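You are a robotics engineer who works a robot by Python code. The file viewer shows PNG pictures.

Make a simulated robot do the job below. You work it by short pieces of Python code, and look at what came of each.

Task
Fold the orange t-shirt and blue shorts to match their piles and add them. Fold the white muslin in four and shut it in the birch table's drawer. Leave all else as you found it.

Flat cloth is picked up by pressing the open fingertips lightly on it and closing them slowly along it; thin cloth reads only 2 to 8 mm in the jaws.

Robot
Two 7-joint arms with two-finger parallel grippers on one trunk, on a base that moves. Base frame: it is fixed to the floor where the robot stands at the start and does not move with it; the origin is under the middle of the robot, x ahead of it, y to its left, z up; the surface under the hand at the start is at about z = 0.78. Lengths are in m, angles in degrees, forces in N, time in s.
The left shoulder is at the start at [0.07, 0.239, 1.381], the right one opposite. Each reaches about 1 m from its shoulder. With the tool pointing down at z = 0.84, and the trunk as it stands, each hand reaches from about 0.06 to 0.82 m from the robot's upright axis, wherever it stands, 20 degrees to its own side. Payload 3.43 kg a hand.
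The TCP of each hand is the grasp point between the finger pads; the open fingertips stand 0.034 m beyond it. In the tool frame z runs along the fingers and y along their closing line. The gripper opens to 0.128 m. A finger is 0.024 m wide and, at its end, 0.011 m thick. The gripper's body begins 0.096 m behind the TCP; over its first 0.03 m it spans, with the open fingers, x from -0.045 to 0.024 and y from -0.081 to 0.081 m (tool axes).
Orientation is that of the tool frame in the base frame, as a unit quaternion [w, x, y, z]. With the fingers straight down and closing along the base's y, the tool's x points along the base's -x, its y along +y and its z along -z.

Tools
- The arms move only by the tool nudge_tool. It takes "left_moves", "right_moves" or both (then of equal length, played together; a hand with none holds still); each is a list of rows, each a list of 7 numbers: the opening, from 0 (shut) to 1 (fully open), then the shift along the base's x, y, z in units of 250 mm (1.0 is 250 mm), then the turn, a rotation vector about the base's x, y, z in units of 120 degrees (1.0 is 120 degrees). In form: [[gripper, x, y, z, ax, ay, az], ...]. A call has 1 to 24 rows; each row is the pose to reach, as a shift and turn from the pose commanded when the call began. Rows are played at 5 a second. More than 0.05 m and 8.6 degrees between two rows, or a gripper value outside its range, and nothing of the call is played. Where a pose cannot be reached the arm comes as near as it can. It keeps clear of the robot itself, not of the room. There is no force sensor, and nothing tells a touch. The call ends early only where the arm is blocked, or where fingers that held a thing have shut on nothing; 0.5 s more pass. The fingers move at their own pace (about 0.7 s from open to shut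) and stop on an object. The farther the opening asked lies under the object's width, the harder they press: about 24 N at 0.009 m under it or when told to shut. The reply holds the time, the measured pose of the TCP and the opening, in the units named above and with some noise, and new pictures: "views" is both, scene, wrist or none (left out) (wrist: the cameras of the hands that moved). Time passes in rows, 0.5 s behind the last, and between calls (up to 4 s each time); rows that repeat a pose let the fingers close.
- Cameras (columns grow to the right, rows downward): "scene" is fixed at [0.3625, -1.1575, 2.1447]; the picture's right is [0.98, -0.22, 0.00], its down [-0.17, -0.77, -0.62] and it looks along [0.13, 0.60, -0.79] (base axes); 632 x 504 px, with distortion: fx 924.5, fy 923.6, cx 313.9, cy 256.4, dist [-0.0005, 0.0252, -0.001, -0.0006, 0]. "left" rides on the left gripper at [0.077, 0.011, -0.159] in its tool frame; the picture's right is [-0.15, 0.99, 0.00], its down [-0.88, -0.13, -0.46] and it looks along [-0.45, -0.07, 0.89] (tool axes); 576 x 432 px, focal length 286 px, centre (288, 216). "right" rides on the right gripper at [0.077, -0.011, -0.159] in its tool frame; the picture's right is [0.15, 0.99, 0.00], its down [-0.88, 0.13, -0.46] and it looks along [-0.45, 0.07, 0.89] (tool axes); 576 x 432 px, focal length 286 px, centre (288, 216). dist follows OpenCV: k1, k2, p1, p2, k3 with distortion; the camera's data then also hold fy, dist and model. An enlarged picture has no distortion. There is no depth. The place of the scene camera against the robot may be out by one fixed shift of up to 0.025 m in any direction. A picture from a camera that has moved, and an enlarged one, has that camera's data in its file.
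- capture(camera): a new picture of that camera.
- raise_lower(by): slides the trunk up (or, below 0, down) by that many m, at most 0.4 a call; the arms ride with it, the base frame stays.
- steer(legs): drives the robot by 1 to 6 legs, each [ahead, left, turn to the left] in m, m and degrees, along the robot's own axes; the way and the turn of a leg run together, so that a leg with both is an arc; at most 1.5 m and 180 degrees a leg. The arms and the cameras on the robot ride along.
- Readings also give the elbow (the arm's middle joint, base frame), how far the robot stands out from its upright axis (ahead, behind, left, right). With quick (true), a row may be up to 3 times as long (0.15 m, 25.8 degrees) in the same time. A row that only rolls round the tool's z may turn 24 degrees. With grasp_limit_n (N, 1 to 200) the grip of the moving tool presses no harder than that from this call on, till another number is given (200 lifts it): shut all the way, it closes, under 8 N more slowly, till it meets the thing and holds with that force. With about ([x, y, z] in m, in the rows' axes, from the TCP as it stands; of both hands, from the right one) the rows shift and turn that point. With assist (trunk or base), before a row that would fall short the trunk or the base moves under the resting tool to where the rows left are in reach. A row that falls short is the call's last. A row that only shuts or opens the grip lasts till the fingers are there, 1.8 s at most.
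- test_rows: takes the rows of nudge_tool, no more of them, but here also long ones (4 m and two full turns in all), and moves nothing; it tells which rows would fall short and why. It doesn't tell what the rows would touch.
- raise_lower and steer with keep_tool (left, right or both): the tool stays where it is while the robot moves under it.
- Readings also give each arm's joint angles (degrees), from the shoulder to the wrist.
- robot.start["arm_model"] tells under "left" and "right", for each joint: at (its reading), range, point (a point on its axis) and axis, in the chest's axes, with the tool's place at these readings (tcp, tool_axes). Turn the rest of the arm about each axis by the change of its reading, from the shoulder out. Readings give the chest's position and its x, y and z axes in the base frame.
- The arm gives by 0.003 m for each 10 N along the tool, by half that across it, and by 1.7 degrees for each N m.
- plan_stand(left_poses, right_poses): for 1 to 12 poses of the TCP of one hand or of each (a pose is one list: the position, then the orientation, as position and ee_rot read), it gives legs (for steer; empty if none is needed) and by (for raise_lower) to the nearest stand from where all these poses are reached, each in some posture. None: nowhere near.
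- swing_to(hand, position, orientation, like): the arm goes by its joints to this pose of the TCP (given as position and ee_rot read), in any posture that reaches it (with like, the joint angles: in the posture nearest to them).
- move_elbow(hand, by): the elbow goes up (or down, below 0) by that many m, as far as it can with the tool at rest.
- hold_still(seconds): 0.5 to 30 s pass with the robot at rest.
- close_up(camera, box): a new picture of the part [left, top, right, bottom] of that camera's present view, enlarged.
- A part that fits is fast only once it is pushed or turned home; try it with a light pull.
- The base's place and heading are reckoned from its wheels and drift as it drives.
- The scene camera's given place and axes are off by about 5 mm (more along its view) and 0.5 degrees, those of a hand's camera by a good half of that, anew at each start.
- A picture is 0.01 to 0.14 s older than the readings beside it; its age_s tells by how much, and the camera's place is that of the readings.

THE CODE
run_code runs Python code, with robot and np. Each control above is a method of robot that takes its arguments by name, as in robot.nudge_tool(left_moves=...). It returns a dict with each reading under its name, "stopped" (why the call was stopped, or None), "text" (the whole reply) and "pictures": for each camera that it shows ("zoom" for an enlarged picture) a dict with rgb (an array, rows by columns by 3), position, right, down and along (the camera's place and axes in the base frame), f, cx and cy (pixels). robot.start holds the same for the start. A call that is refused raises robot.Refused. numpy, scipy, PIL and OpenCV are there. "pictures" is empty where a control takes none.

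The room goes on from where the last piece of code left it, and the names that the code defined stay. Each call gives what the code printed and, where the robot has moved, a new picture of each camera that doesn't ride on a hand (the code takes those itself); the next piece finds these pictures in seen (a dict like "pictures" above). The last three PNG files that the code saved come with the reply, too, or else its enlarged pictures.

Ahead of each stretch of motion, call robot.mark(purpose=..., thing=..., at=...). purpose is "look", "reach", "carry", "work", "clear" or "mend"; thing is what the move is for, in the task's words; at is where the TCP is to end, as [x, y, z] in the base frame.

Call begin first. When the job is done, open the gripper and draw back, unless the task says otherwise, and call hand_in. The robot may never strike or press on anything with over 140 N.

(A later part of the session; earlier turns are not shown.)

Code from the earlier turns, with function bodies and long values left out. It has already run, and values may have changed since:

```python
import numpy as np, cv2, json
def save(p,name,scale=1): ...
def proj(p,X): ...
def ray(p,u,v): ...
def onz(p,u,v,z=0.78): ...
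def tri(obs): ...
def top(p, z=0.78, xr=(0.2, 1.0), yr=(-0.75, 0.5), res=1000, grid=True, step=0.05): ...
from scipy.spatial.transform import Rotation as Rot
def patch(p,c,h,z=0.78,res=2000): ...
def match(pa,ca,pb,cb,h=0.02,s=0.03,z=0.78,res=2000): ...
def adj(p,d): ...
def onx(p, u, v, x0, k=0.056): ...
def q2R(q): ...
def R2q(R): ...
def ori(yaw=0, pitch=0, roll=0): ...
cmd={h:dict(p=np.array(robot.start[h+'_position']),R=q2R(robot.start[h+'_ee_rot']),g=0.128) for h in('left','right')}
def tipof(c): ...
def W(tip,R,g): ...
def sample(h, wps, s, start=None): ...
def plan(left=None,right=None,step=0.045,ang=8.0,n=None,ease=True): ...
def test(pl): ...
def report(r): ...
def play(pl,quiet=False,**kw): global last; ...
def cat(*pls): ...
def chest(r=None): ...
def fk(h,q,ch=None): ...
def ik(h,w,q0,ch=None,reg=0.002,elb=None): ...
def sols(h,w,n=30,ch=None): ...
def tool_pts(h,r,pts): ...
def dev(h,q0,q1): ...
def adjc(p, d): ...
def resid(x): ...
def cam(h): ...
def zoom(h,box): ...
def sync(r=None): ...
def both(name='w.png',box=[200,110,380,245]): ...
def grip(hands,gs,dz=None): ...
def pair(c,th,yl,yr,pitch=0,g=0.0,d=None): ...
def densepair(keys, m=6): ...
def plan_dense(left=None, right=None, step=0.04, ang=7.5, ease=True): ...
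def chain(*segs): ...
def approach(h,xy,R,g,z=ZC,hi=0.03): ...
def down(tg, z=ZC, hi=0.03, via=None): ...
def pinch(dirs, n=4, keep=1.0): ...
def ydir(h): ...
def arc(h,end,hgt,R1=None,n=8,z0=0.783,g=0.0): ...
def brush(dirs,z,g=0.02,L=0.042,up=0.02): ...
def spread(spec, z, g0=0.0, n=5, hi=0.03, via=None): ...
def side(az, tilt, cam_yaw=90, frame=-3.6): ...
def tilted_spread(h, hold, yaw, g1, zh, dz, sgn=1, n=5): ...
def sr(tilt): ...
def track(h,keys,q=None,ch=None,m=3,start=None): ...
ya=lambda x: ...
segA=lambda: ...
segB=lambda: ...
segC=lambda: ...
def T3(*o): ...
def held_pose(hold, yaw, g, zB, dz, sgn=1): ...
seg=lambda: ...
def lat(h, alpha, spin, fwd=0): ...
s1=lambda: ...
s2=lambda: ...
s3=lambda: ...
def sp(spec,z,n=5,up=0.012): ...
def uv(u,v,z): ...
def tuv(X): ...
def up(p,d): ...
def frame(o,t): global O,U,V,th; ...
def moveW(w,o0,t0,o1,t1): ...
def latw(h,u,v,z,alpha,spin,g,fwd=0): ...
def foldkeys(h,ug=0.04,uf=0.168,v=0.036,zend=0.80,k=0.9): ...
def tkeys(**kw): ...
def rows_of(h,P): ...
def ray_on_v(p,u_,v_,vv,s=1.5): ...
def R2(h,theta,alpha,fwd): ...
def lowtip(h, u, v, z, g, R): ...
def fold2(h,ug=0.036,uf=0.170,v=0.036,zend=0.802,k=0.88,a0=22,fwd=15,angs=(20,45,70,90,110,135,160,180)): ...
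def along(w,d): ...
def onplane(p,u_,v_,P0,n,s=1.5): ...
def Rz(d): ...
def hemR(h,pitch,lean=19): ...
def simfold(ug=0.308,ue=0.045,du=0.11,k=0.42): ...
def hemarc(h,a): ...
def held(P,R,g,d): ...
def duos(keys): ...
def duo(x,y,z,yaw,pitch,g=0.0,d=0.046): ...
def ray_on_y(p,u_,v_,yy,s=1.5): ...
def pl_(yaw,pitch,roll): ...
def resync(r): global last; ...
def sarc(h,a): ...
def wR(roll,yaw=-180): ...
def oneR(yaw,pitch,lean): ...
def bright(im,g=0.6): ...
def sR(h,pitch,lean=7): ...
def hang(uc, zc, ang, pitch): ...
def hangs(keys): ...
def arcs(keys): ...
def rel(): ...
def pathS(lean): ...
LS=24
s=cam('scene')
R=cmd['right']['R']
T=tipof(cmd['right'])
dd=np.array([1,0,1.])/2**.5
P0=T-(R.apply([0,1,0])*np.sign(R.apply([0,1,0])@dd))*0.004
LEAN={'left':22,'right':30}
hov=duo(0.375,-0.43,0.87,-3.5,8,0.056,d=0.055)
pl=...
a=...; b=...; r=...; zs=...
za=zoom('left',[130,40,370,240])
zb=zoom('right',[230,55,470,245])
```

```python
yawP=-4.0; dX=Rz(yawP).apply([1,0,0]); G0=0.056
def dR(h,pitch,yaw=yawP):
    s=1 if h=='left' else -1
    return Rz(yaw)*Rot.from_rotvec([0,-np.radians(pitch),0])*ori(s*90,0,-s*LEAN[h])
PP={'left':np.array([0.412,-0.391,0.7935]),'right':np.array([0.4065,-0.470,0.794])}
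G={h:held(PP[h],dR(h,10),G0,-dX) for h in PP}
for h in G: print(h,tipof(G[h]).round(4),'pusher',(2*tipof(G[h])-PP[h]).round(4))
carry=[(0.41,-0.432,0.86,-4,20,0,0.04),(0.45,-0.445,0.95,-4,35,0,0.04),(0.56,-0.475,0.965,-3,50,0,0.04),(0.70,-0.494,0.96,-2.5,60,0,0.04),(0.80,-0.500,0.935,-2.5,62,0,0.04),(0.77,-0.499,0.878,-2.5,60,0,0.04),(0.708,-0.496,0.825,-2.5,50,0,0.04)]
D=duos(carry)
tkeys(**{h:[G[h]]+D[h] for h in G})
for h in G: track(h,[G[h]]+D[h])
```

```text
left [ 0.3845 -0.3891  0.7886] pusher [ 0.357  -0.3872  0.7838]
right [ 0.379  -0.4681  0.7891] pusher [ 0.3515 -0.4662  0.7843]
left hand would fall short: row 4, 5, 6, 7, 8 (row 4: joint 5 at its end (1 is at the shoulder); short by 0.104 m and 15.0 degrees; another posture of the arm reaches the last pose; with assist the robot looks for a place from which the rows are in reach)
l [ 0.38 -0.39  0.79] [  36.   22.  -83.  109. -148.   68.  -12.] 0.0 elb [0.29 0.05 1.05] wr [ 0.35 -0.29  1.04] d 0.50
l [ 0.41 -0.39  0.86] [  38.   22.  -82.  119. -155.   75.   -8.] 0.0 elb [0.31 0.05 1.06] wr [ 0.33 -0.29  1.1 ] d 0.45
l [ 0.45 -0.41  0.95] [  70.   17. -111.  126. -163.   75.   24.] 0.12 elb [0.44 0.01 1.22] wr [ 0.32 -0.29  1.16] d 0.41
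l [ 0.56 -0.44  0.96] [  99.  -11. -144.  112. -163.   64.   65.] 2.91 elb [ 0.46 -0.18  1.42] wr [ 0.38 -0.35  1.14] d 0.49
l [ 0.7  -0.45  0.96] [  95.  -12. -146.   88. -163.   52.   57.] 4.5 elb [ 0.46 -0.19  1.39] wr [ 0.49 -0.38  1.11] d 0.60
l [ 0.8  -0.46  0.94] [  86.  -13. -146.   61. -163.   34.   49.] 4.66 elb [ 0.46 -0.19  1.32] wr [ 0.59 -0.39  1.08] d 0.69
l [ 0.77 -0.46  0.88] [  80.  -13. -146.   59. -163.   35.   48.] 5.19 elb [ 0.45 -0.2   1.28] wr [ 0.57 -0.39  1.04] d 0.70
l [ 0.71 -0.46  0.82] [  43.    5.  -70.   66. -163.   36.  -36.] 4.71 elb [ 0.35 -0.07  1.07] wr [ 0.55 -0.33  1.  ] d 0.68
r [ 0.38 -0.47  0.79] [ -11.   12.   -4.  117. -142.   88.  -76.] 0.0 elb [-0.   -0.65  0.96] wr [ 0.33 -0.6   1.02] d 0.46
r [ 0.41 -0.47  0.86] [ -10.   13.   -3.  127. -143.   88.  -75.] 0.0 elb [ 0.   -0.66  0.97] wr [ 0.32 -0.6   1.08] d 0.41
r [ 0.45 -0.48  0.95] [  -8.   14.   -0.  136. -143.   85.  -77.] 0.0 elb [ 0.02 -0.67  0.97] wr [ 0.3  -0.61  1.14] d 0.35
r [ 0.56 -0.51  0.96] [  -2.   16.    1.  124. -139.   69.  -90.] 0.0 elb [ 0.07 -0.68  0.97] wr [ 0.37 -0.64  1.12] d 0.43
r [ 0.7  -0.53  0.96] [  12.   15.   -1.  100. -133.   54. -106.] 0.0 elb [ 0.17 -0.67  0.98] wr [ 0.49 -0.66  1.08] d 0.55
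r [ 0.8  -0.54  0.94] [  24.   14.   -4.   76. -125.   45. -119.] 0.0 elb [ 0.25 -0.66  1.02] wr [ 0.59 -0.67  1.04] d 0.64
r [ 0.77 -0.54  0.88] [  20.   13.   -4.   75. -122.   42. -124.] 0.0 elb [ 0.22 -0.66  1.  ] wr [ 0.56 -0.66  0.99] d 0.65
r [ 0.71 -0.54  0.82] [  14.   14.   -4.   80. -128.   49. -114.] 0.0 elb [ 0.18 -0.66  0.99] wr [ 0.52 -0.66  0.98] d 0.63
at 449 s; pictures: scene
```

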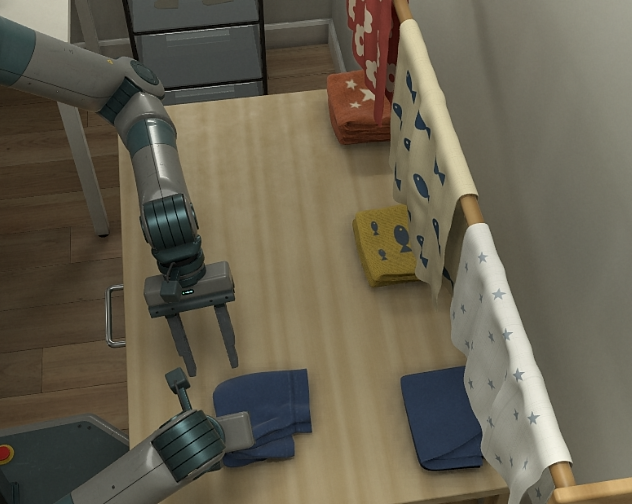

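```python
for ll,lr in((42,18),(48,16)):
    LEAN={'left':ll,'right':lr}
    G={h:held(PP[h],dR(h,10),G0,-dX) for h in PP}
    D=duos(carry); print(ll,lr)
    tkeys(**{h:[G[h]]+D[h] for h in G})
    for h in G: track(h,[G[h]]+D[h])
```

```text
42 18
every row is in reach
l [ 0.38 -0.39  0.79] [  32.   30.  -82.  105. -135.   40.  -27.] 0.0 elb [0.26 0.11 1.06] wr [ 0.36 -0.21  0.99] d 0.52
l [ 0.41 -0.39  0.86] [  33.   32.  -77.  115. -145.   46.  -23.] 0.0 elb [0.26 0.12 1.07] wr [ 0.36 -0.21  1.05] d 0.47
l [ 0.45 -0.41  0.95] [  35.   31.  -73.  124. -156.   52.  -22.] 0.0 elb [0.28 0.11 1.07] wr [ 0.35 -0.22  1.11] d 0.43
l [ 0.56 -0.44  0.96] [  36.   24.  -68.  110. -163.   43.  -32.] 0.0 elb [0.29 0.07 1.06] wr [ 0.42 -0.25  1.09] d 0.50
l [ 0.7  -0.45  0.96] [  45.   17.  -70.   85. -161.   23.  -38.] 0.0 elb [0.35 0.01 1.09] wr [ 0.54 -0.27  1.06] d 0.61
l [ 0.8  -0.46  0.94] [  57.    9.  -84.   55. -151.    3.  -37.] 0.0 elb [ 0.41 -0.05  1.15] wr [ 0.63 -0.27  1.03] d 0.71
l [ 0.77 -0.46  0.88] [  51.    8.  -83.   53. -153.    1.  -39.] 0.0 elb [ 0.38 -0.06  1.12] wr [ 0.61 -0.27  0.98] d 0.71
l [ 0.71 -0.46  0.82] [  48.   11.  -86.   60. -149.    7.  -35.] 0.0 elb [ 0.37 -0.03  1.1 ] wr [ 0.56 -0.27  0.95] d 0.70
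r [ 0.38 -0.47  0.79] [  -9.   11.  -12.  121. -157.   93.  -68.] 0.0 elb [ 0.01 -0.64  0.96] wr [ 0.33 -0.55  1.04] d 0.44
r [ 0.41 -0.47  0.86] [  -8.   12.  -12.  131. -159.   95.  -67.] 0.0 elb [ 0.02 -0.64  0.96] wr [ 0.31 -0.55  1.1 ] d 0.39
r [ 0.45 -0.48  0.95] [  -6.   14.  -10.  140. -162.   92.  -68.] 0.0 elb [ 0.04 -0.66  0.96] wr [ 0.29 -0.56  1.16] d 0.33
r [ 0.56 -0.51  0.96] [  -1.   16.   -8.  128. -160.   71.  -76.] 0.0 elb [ 0.07 -0.68  0.97] wr [ 0.36 -0.59  1.13] d 0.40
r [ 0.7  -0.53  0.96] [  11.   16.   -9.  106. -156.   52.  -85.] 0.0 elb [ 0.16 -0.67  0.98] wr [ 0.47 -0.61  1.09] d 0.52
r [ 0.8  -0.54  0.94] [  23.   15.  -12.   84. -151.   40.  -92.] 0.0 elb [ 0.24 -0.66  1.01] wr [ 0.57 -0.61  1.06] d 0.62
r [ 0.77 -0.54  0.88] [  18.   15.  -13.   82. -150.   36.  -93.] 0.0 elb [ 0.21 -0.66  1.  ] wr [ 0.54 -0.61  1.01] d 0.62
r [ 0.71 -0.54  0.82] [  13.   15.  -12.   87. -152.   45.  -89.] 0.0 elb [ 0.17 -0.67  0.98] wr [ 0.51 -0.61  0.99] d 0.61
48 16
right hand would fall short: row 4 (row 4: joint 5 at its end (1 is at the shoulder); short by 0.082 m and 11.0 degrees; another posture of the arm reaches the last pose; with assist the robot looks for a place from which the rows are in reach)
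l [ 0.38 -0.39  0.79] [  33.   32.  -84.  103. -126.   30.  -35.] 0.0 elb [0.26 0.12 1.06] wr [ 0.37 -0.19  0.97] d 0.53
l [ 0.41 -0.39  0.86] [  33.   34.  -78.  112. -138.   36.  -30.] 0.0 elb [0.26 0.13 1.07] wr [ 0.37 -0.19  1.03] d 0.49
l [ 0.45 -0.41  0.95] [  34.   33.  -72.  121. -150.   43.  -28.] 0.0 elb [0.27 0.12 1.07] wr [ 0.36 -0.2   1.1 ] d 0.44
l [ 0.56 -0.44  0.96] [  38.   27.  -71.  107. -156.   33.  -35.] 0.0 elb [0.3  0.08 1.08] wr [ 0.43 -0.23  1.08] d 0.51
l [ 0.7  -0.45  0.96] [  49.   19.  -77.   81. -152.   13.  -41.] 0.0 elb [0.37 0.03 1.12] wr [ 0.55 -0.25  1.05] d 0.63
l [ 0.8  -0.46  0.94] [  62.    8.  -98.   49. -145.  -10.  -30.] 0.0 elb [ 0.42 -0.06  1.18] wr [ 0.65 -0.25  1.02] d 0.72
l [ 0.77 -0.46  0.88] [  57.    7.  -97.   47. -146.  -12.  -33.] 0.0 elb [ 0.4  -0.06  1.14] wr [ 0.62 -0.25  0.97] d 0.73
l [ 0.71 -0.46  0.82] [  54.   10.  -99.   55. -143.   -7.  -30.] 0.0 elb [ 0.39 -0.04  1.13] wr [ 0.58 -0.25  0.94] d 0.71
r [ 0.38 -0.47  0.79] [  -9.   11.  -13.  121. -159.   95.  -67.] 0.0 elb [ 0.02 -0.64  0.96] wr [ 0.33 -0.54  1.04] d 0.44
r [ 0.41 -0.47  0.86] [  -7.   12.  -13.  131. -162.   96.  -66.] 0.0 elb [ 0.02 -0.64  0.96] wr [ 0.31 -0.54  1.1 ] d 0.39
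r [ 0.45 -0.48  0.95] [   3.   32.  -30.  141. -163.   87.  -43.] 0.03 elb [ 0.09 -0.78  1.01] wr [ 0.29 -0.55  1.16] d 0.33
r [ 0.56 -0.51  0.96] [  -2.    7.   -2.  129. -163.   76.  -85.] 0.34 elb [ 0.07 -0.61  0.96] wr [ 0.36 -0.58  1.13] d 0.40
r [ 0.7  -0.53  0.96] [  10.    8.   -2.  107. -159.   56.  -93.] 0.0 elb [ 0.15 -0.62  0.97] wr [ 0.47 -0.6   1.09] d 0.52
r [ 0.8  -0.54  0.94] [  21.    8.   -4.   84. -155.   44.  -98.] 0.0 elb [ 0.23 -0.62  1.  ] wr [ 0.57 -0.6   1.06] d 0.61
r [ 0.77 -0.54  0.88] [  17.    8.   -5.   83. -154.   40. -100.] 0.0 elb [ 0.2  -0.62  0.99] wr [ 0.54 -0.6   1.01] d 0.62
r [ 0.71 -0.54  0.82] [  12.    8.   -4.   87. -156.   49.  -96.] 0.0 elb [ 0.17 -0.62  0.97] wr [ 0.5  -0.6   0.99] d 0.60
at 449 s; pictures: scene
```

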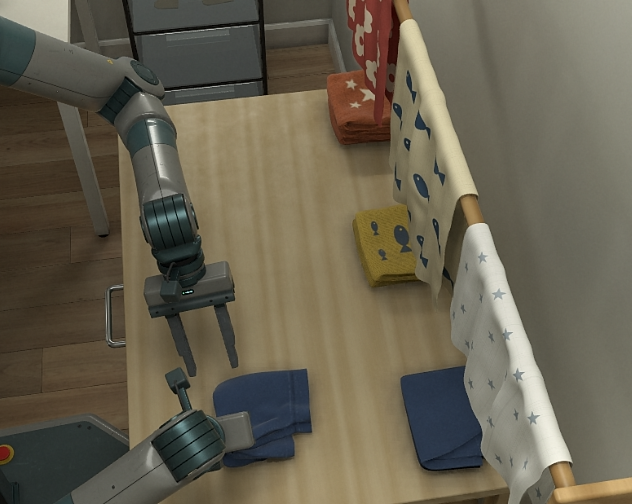

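```python
LEAN={'left':43,'right':24}
PP={'left':np.array([0.412,-0.397,0.796]),'right':np.array([0.4065,-0.468,0.7932])}
G={h:held(PP[h],dR(h,10),G0,-dX) for h in PP}
pl=down({h:(tipof(G[h])[:2],G[h]['R'],G0,tipof(G[h])[2]) for h in G},hi=0.04)
r=test(pl)
if 'every row' in r['text']:
    robot.mark(purpose='reach',thing='blue shorts',at=pl['right'][-1]['p'].round(3).tolist())
    r=play(pl)
    zs=zoom('scene',[170,300,400,480]); save(bright(zs['rgb']),'z.png',1.6)
    za=zoom('left',[150,60,430,270]); zb=zoom('right',[150,60,430,270])
    save(np.hstack([bright(za['rgb']),bright(zb['rgb'])]),'w.png',1.3)
```

```text
7 rows: every row is in reach
left tip [ 0.3845 -0.3939  0.7939] err mm [-0.   1.2  2.7] deg 0.3 gap 0.0564 elbow [0.2541, 0.106, 1.056] q [31.4, 30.5, -80.2, 106.0, -133.9, 39.5, -28.5]
right tip [ 0.3786 -0.4652  0.7914] err mm [-0.3  0.8  3.1] deg 0.1 gap 0.0543 elbow [0.009, -0.666, 0.967] q [-9.9, 14.9, -11.1, 120.3, -148.3, 88.6, -67.8]
t 451.1 stopped None chest [-0.0193, -0.3224, 1.3814]
at 452 s; pictures: scene, z.png, w.png
```

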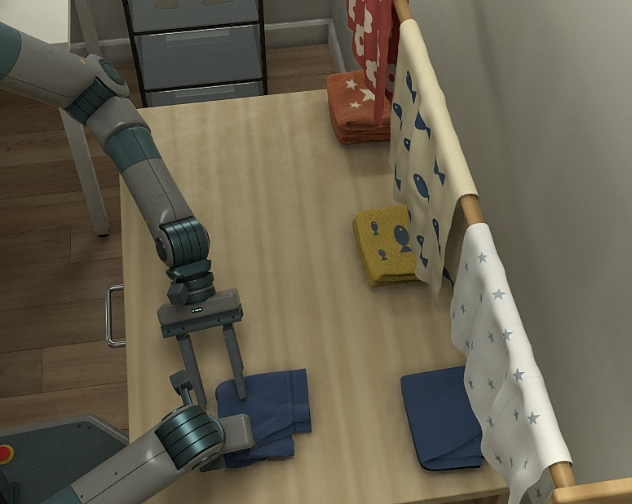

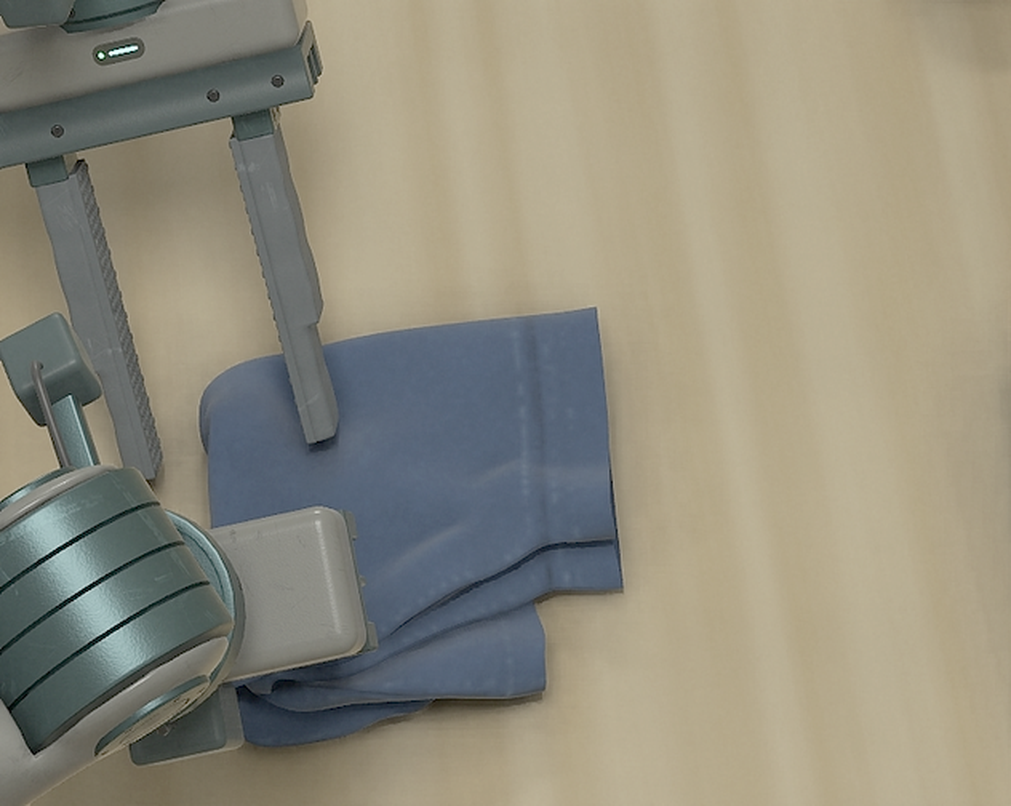

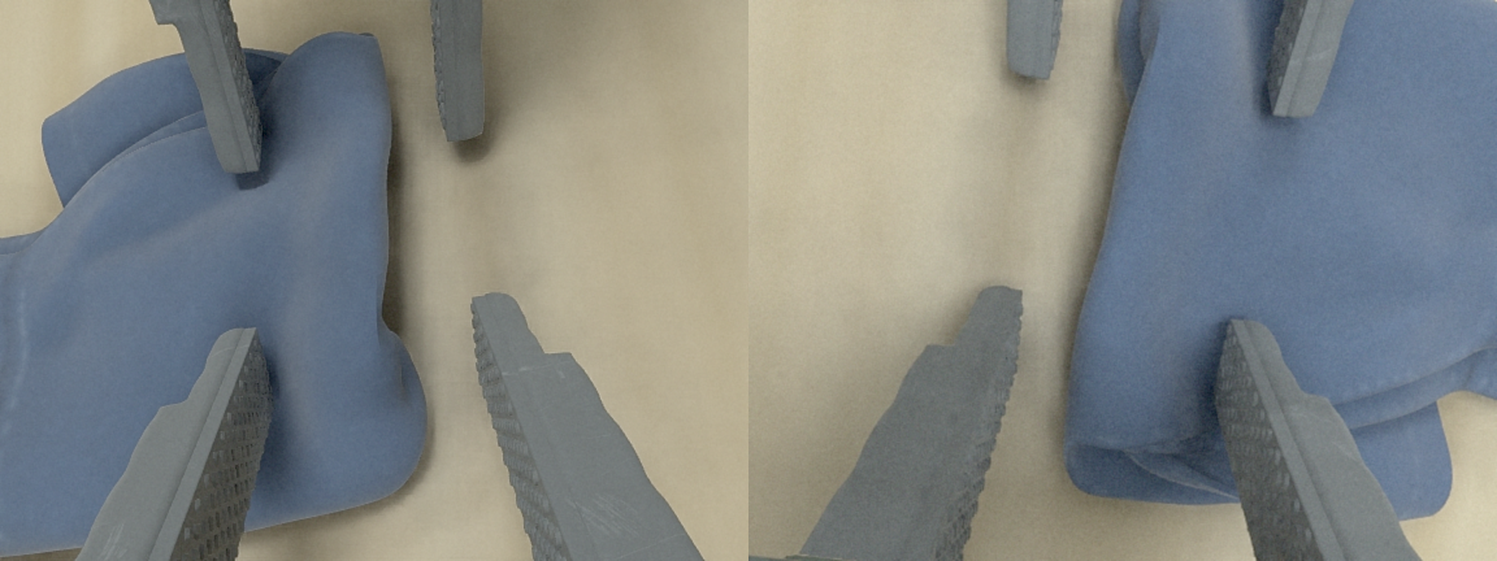

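```python
def closeh(PP,Rs,gs,d,gend):
    out={}
    for h in PP:
        out[h]=[]
        for g in gs:
            w=held(PP[h],Rs[h],max(g,gend),d[h] if isinstance(d,dict) else d); w['g']=g; out[h].append(w)
    return out
pl=closeh(PP,{h:dR(h,10) for h in PP},(0.045,0.036,0.027,0.018,0.009,0.0),-dX,0.011)
robot.mark(purpose='work',thing='blue shorts',at=pl['right'][-1]['p'].round(3).tolist())
r=play(pl)
zs=zoom('scene',[170,300,400,480]); save(bright(zs['rgb']),'z.png',1.6)
za=zoom('left',[150,60,430,270]); zb=zoom('right',[150,60,430,270])
save(np.hstack([bright(za['rgb']),bright(zb['rgb'])]),'w.png',1.3)
```

```text
left tip [ 0.4066 -0.3946  0.7956] err mm [-0.2  2.   0.6] deg 0.4 gap 0.0095 elbow [0.271, 0.102, 1.064] q [34.3, 29.9, -81.3, 103.9, -131.3, 38.8, -29.5]
right tip [ 0.4016 -0.4666  0.7949] err mm [0.4 1.  2.7] deg 0.1 gap 0.0081 elbow [0.033, -0.667, 0.965] q [-6.6, 15.1, -11.5, 118.2, -147.4, 89.5, -67.4]
t 454.8 stopped None chest [-0.0189, -0.3226, 1.3806]
at 456 s; pictures: scene, z.png, w.png
```

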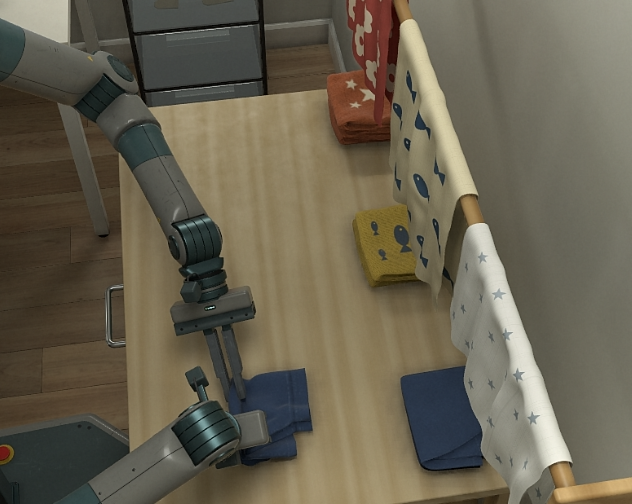

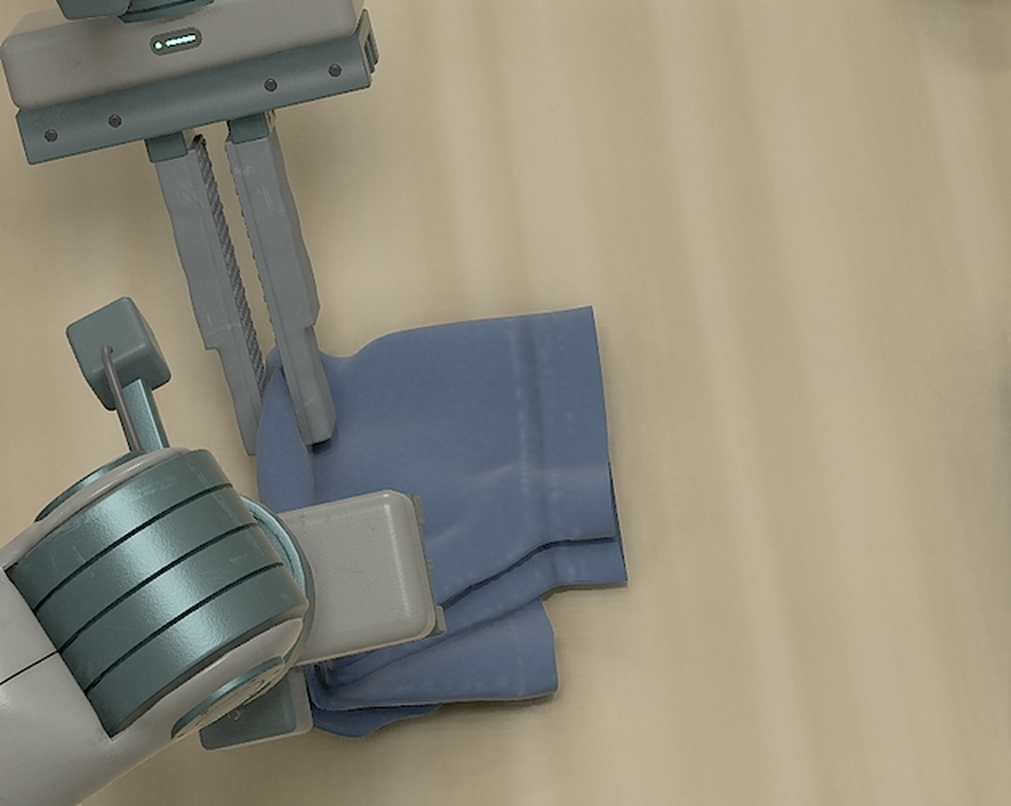

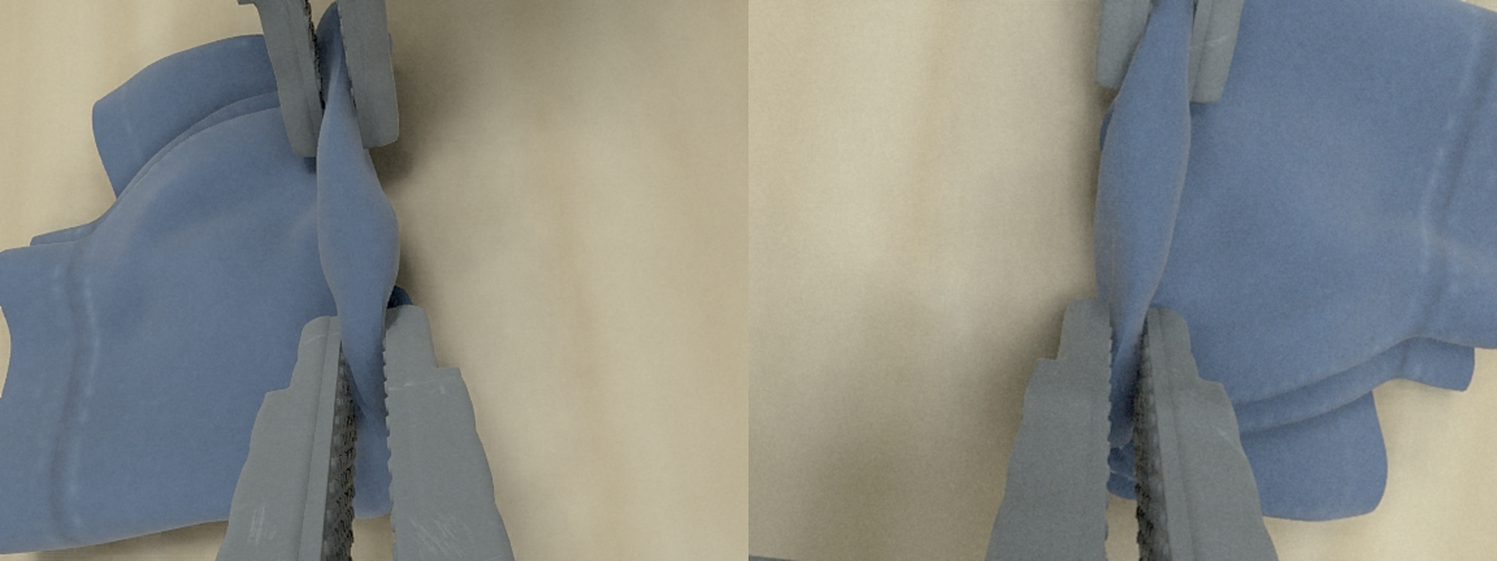

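```python
tl,tr=tipof(cmd['left']),tipof(cmd['right']); C0=(tl+tr)/2; print(C0,tl-tr)
offs={'left':Rz(4).apply(tl-C0),'right':Rz(4).apply(tr-C0)}
def duoP(x,y,z,yaw,pitch,g=0.0):
    return {h:W(np.array([x,y,z])+Rz(yaw).apply(offs[h]),dR(h,pitch,yaw),g) for h in offs}
def duoPs(keys):
    L_=[duoP(*k) for k in keys]; return {h:[k[h] for k in L_] for h in offs}
pl=plan(**duoPs([(0.415,-0.433,0.85,-4,18),(0.455,-0.445,0.925,-4,32),(0.54,-0.47,0.958,-3.5,46),(0.64,-0.49,0.96,-3,57)]),step=0.035,ang=6)
r=test(pl)
if 'every row' in r['text']:
    robot.mark(purpose='carry',thing='blue shorts',at=pl['right'][-1]['p'].round(3).tolist())
    r=play(pl)
    zs=zoom('scene',[300,290,520,480]); save(bright(zs['rgb']),'z.png',1.6)
    a=cam('left');b=cam('right');save(np.hstack([bright(a['rgb']),bright(b['rgb'])]),'w.png',1.3)
```

```text
[ 0.40384675 -0.43212217  0.79364494] [0.0055 0.071  0.0028]
11 rows: every row is in reach
left tip [ 0.6422 -0.4535  0.9612] err mm [ 0.1  0.9 -0.1] deg 0.2 gap 0.0089 elbow [0.298, 0.021, 1.047] q [34.5, 17.9, -60.5, 96.5, -157.0, 33.1, -49.3]
right tip [ 0.6377 -0.5251  0.959 ] err mm [-0.   0.4  0.6] deg 0.5 gap 0.0073 elbow [0.115, -0.695, 0.978] q [4.7, 18.6, -6.8, 114.7, -148.6, 56.6, -85.8]
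t 463.1 stopped None chest [-0.017, -0.3235, 1.3807]
at 464 s; pictures: scene, z.png, w.png
```

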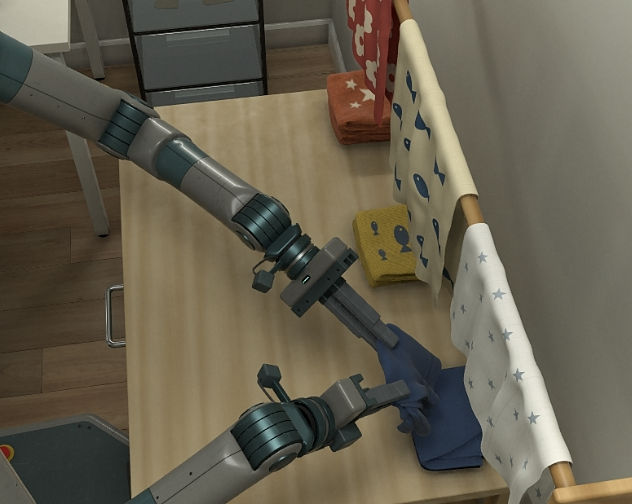

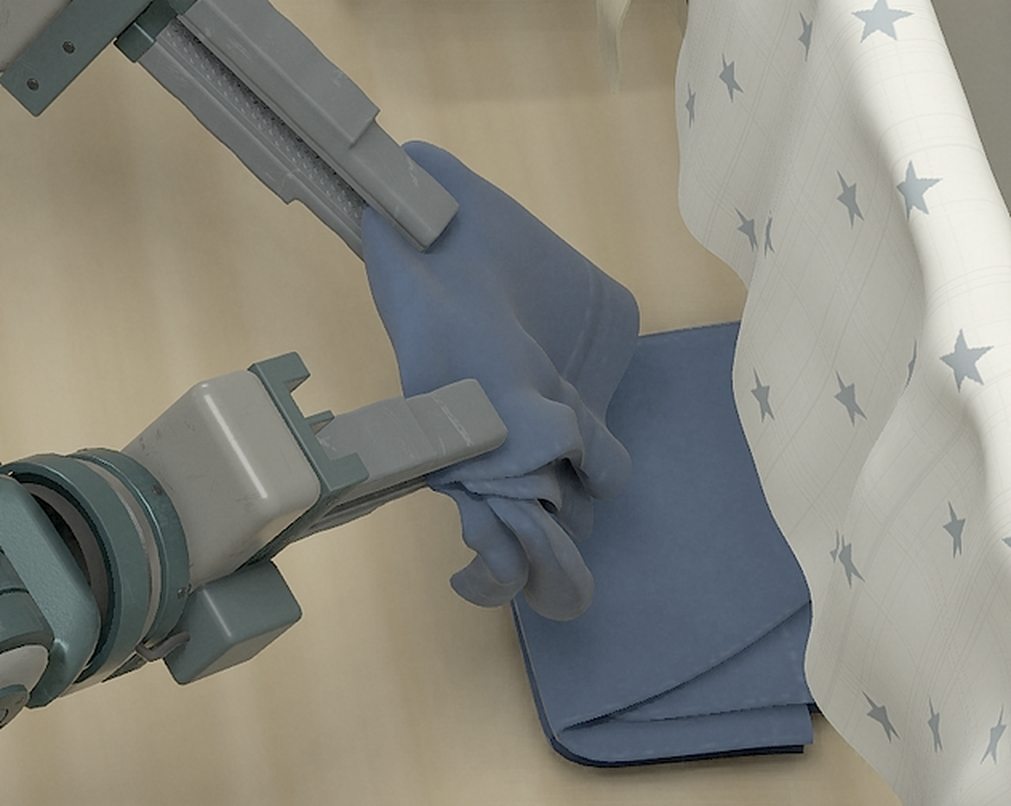

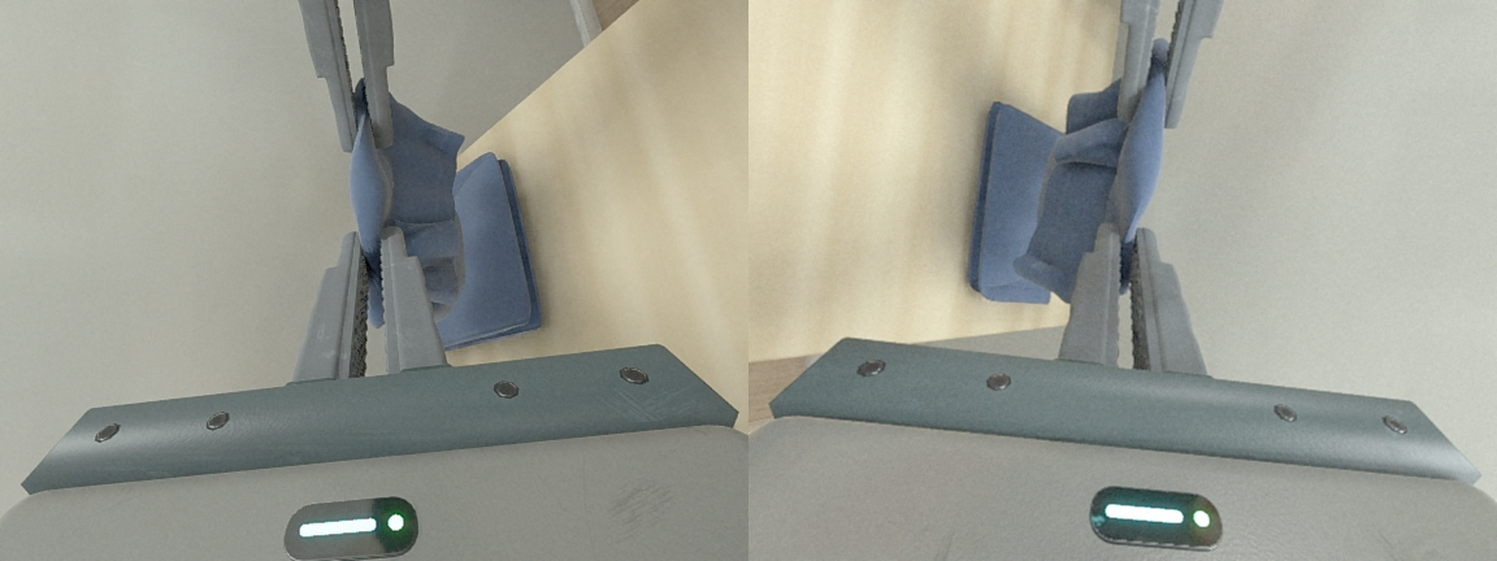

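```python
za=zoom('left',[240,40,440,280]); zb=zoom('right',[150,30,350,270])
save(np.hstack([bright(za['rgb'],0.5),bright(zb['rgb'],0.5)]),'w.png',1.5)
c1=T3((zs,451,585,1.6),(a,463,137,1.3),(b,1015-749,264,1.3))
```

```text
[ 0.6337 -0.5451  0.8811] [0.0009 0.0015 0.0006]
at 468 s; pictures: w.png
```

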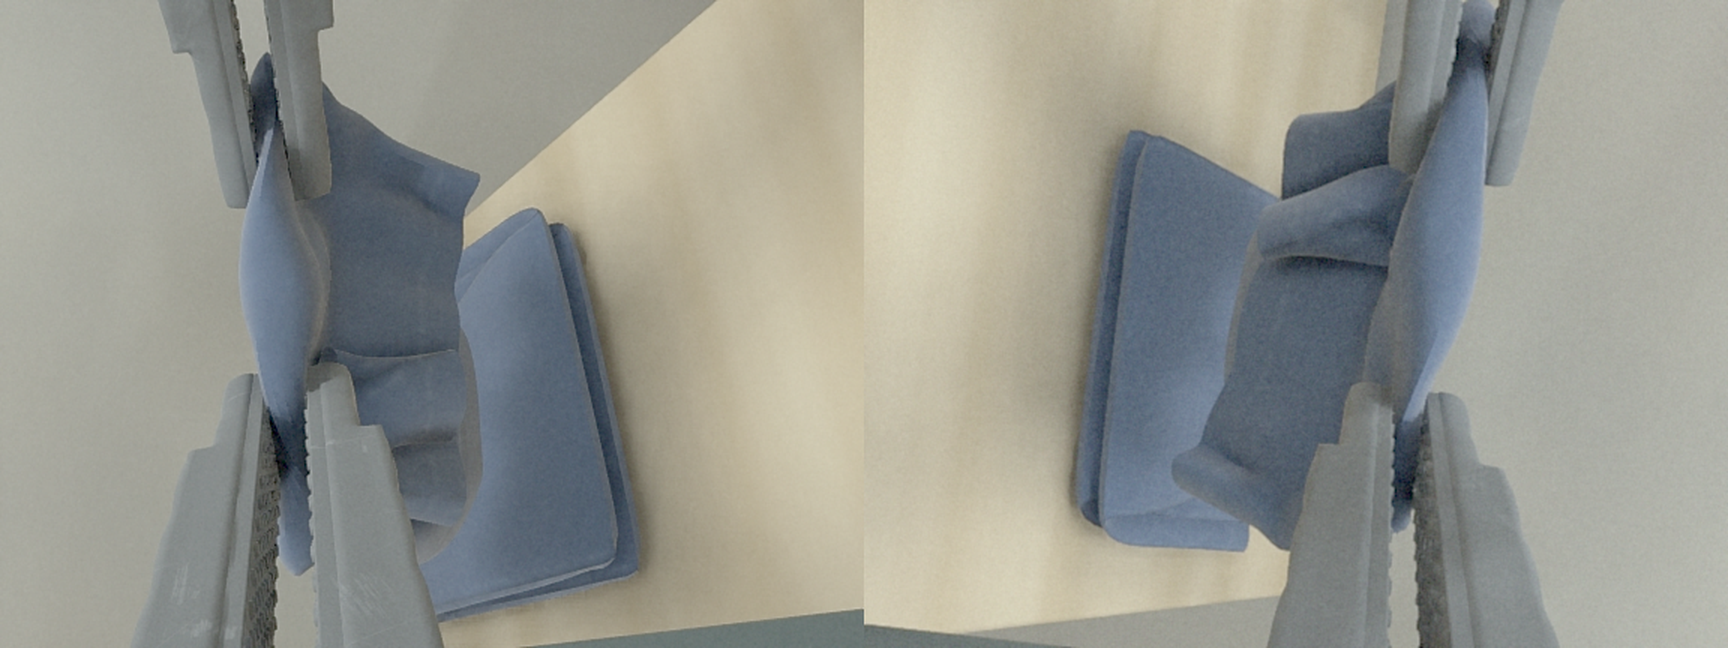

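```python
pl=chain(lambda:plan(**duoPs([(0.73,-0.498,0.955,-2.5,64),(0.785,-0.502,0.925,-2.5,68)]),step=0.035,ang=6),
         lambda:plan(**duoPs([(0.783,-0.502,0.89,-2.5,68),(0.762,-0.501,0.858,-2.5,66),(0.735,-0.499,0.836,-2.5,61),(0.708,-0.498,0.826,-2.5,55)]),step=0.018,ang=6))
r=test(pl)
if 'every row' in r['text']:
    robot.mark(purpose='carry',thing='blue shorts',at=pl['right'][-1]['p'].round(3).tolist())
    r=play(pl)
    zs=zoom('scene',[350,320,540,490]); save(bright(zs['rgb']),'z.png',1.6)
    a=cam('left');b=cam('right');save(np.hstack([bright(a['rgb']),bright(b['rgb'])]),'w.png',1.3)
```

```text
15 rows: every row is in reach
left tip [ 0.7104 -0.4612  0.8267] err mm [ 0.6  1.3 -0.8] deg 0.1 gap 0.0089 elbow [0.339, -0.04, 1.067] q [41.5, 9.9, -73.8, 60.8, -135.2, 6.7, -64.5]
right tip [ 0.7066 -0.5335  0.825 ] err mm [ 0.4 -0.   0.4] deg 0.2 gap 0.0073 elbow [0.163, -0.688, 0.987] q [11.7, 18.1, -13.5, 84.5, -138.0, 36.4, -100.0]
t 476.3 stopped None chest [-0.0163, -0.3236, 1.3807]
at 476 s; pictures: scene, z.png, w.png
```

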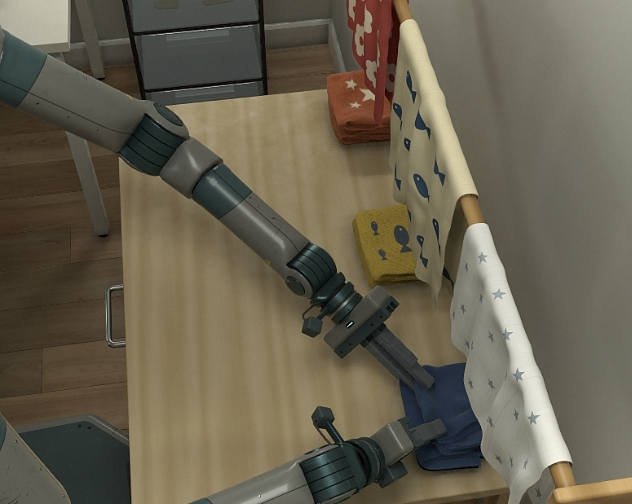

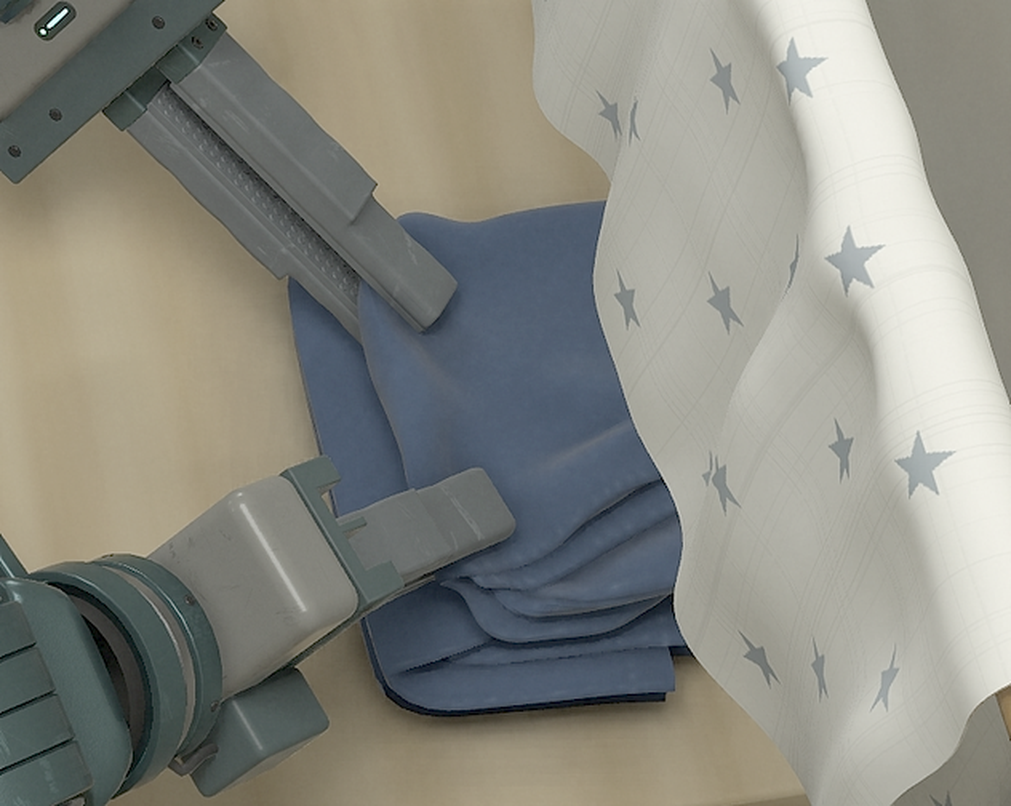

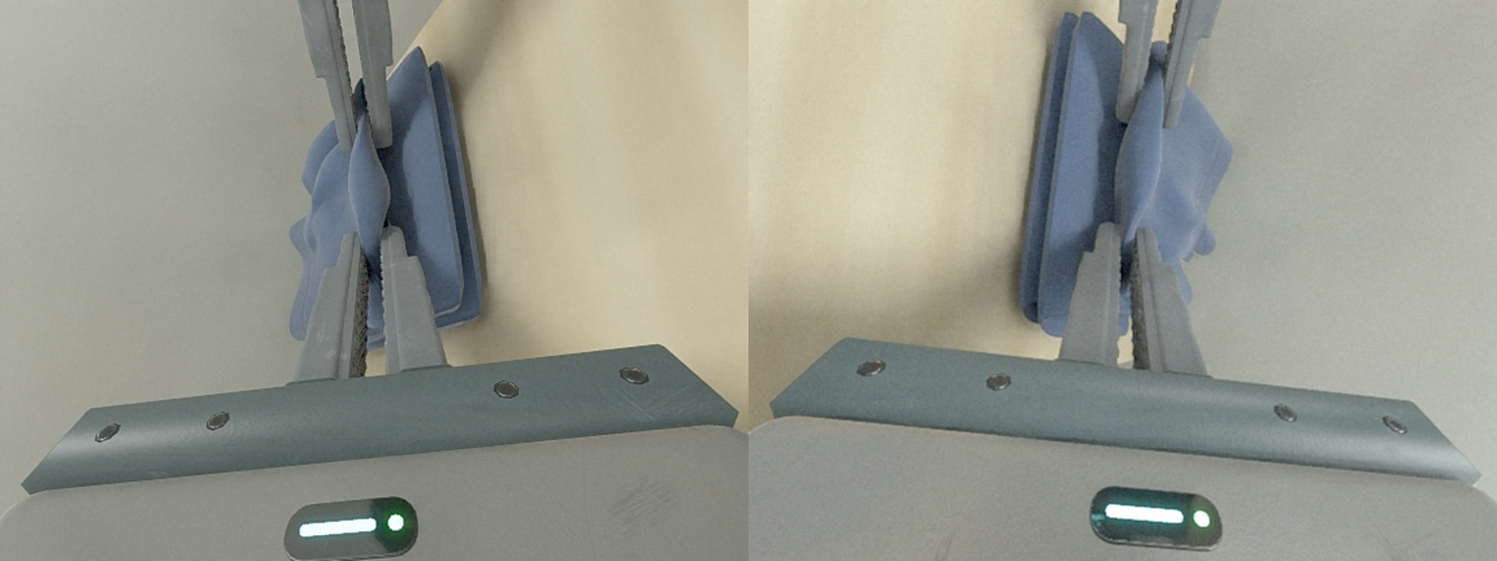

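```python
za=zoom('left',[200,20,400,290]); zb=zoom('right',[190,0,400,280])
save(np.hstack([bright(za['rgb'],0.5),bright(zb['rgb'],0.5)]),'w.png',1.5)
c1=T3((a,294,338,1.3),(b,1232-749,146,1.3))
c2=T3((a,290,232,1.3),(b,1215-749,243,1.3))
print(onz(zs,600/1.6,203/1.6,0.815),onz(zs,290/1.6,280/1.6,0.803),onz(zs,365/1.6,340/1.6,0.83),onz(zs,530/1.6,642/1.6,0.81),onz(zs,520/1.6,700/1.6,0.795))
```

```text
[ 0.8417 -0.4409  0.8345] [0.0019 0.0019]
[ 0.8149 -0.523   0.8403] [0.0011 0.0011]
[ 0.79066741 -0.42136818  0.815     ] [ 0.67887399 -0.42137874  0.803     ] [ 0.69117693 -0.46414789  0.83      ] [ 0.717336   -0.57377266  0.81      ] [ 0.71174312 -0.58636316  0.795     ]
at 476 s; pictures: w.png
```

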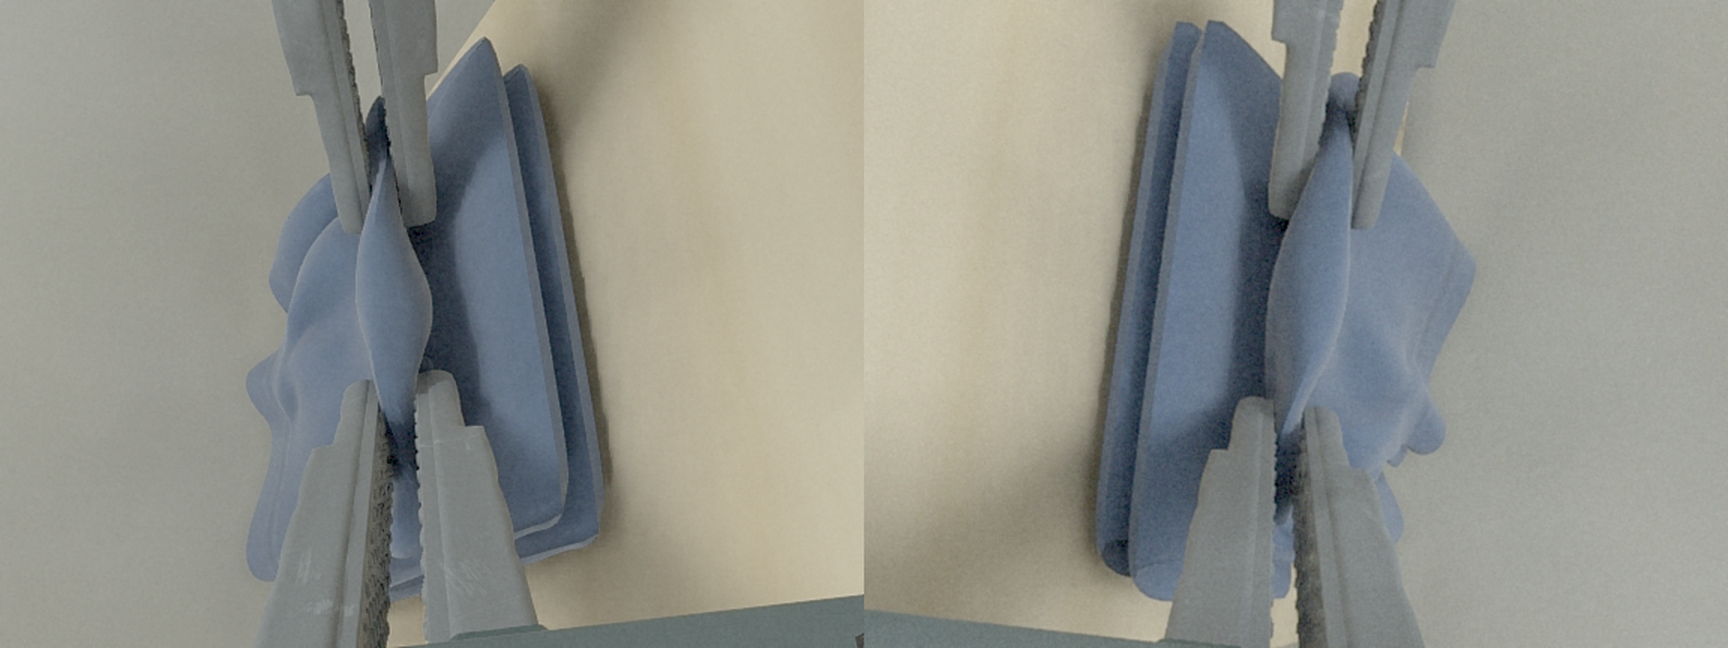

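```python
E=duoP(0.699,-0.4975,0.827,-2.5,55)
ddu=np.array([1,0,1.])/2**.5
def lowP(w,g=0.008):
    y=w['R'].apply([0,1,0]); y=y if y@ddu>0 else -y
    return tipof(w)-y*g/2
LP={h:lowP(E[h]) for h in E}
bk=-Rz(-2.5).apply([1,0,0])
pl=chain(lambda:plan(**{h:[E[h]] for h in E},n=2,ease=False),
         lambda:{h:[held(LP[h],E[h]['R'],g,ddu) for g in(0.016,0.028,0.04)] for h in E},
         lambda:plan(**{h:[held(LP[h]+bk*0.025+[0,0,0.001],E[h]['R'],0.045,ddu),held(LP[h]+bk*0.055+[0,0,0.008],E[h]['R'],0.045,ddu)] for h in E},step=0.018,ease=False),
         lambda:plan(left=[W([0.59,-0.42,0.88],dR('left',50),0.045),W([0.53,-0.36,0.93],dR('left',45),0.045)],right=[W([0.59,-0.54,0.88],dR('right',50),0.045),W([0.53,-0.56,0.93],dR('right',45),0.045)]))
r=test(pl)
if 'every row' in r['text']:
    robot.mark(purpose='clear',thing='blue shorts',at=pl['right'][-1]['p'].round(3).tolist())
    r=play(pl)
    zs=zoom('scene',[370,340,530,490]); save(bright(zs['rgb']),'z.png',1.6)
    a=cam('left');b=cam('right');save(np.hstack([bright(a['rgb']),bright(b['rgb'])]),'w.png',1.3)
```

```text
15 rows: every row is in reach
left tip [ 0.5302 -0.3588  0.9293] err mm [ 0.2  1.2 -0.8] deg 0.2 gap 0.0459 elbow [0.212, 0.114, 1.037] q [22.5, 30.9, -54.3, 114.0, -146.4, 41.1, -52.1]
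right tip [ 0.5299 -0.5598  0.93  ] err mm [-0.   0.4  0.1] deg 0.4 gap 0.0454 elbow [0.04, -0.738, 0.99] q [-6.1, 24.5, -2.6, 125.7, -144.9, 66.4, -77.9]
t 480.1 stopped None chest [-0.018, -0.3232, 1.3811]
at 480 s; pictures: scene, z.png, w.png
```

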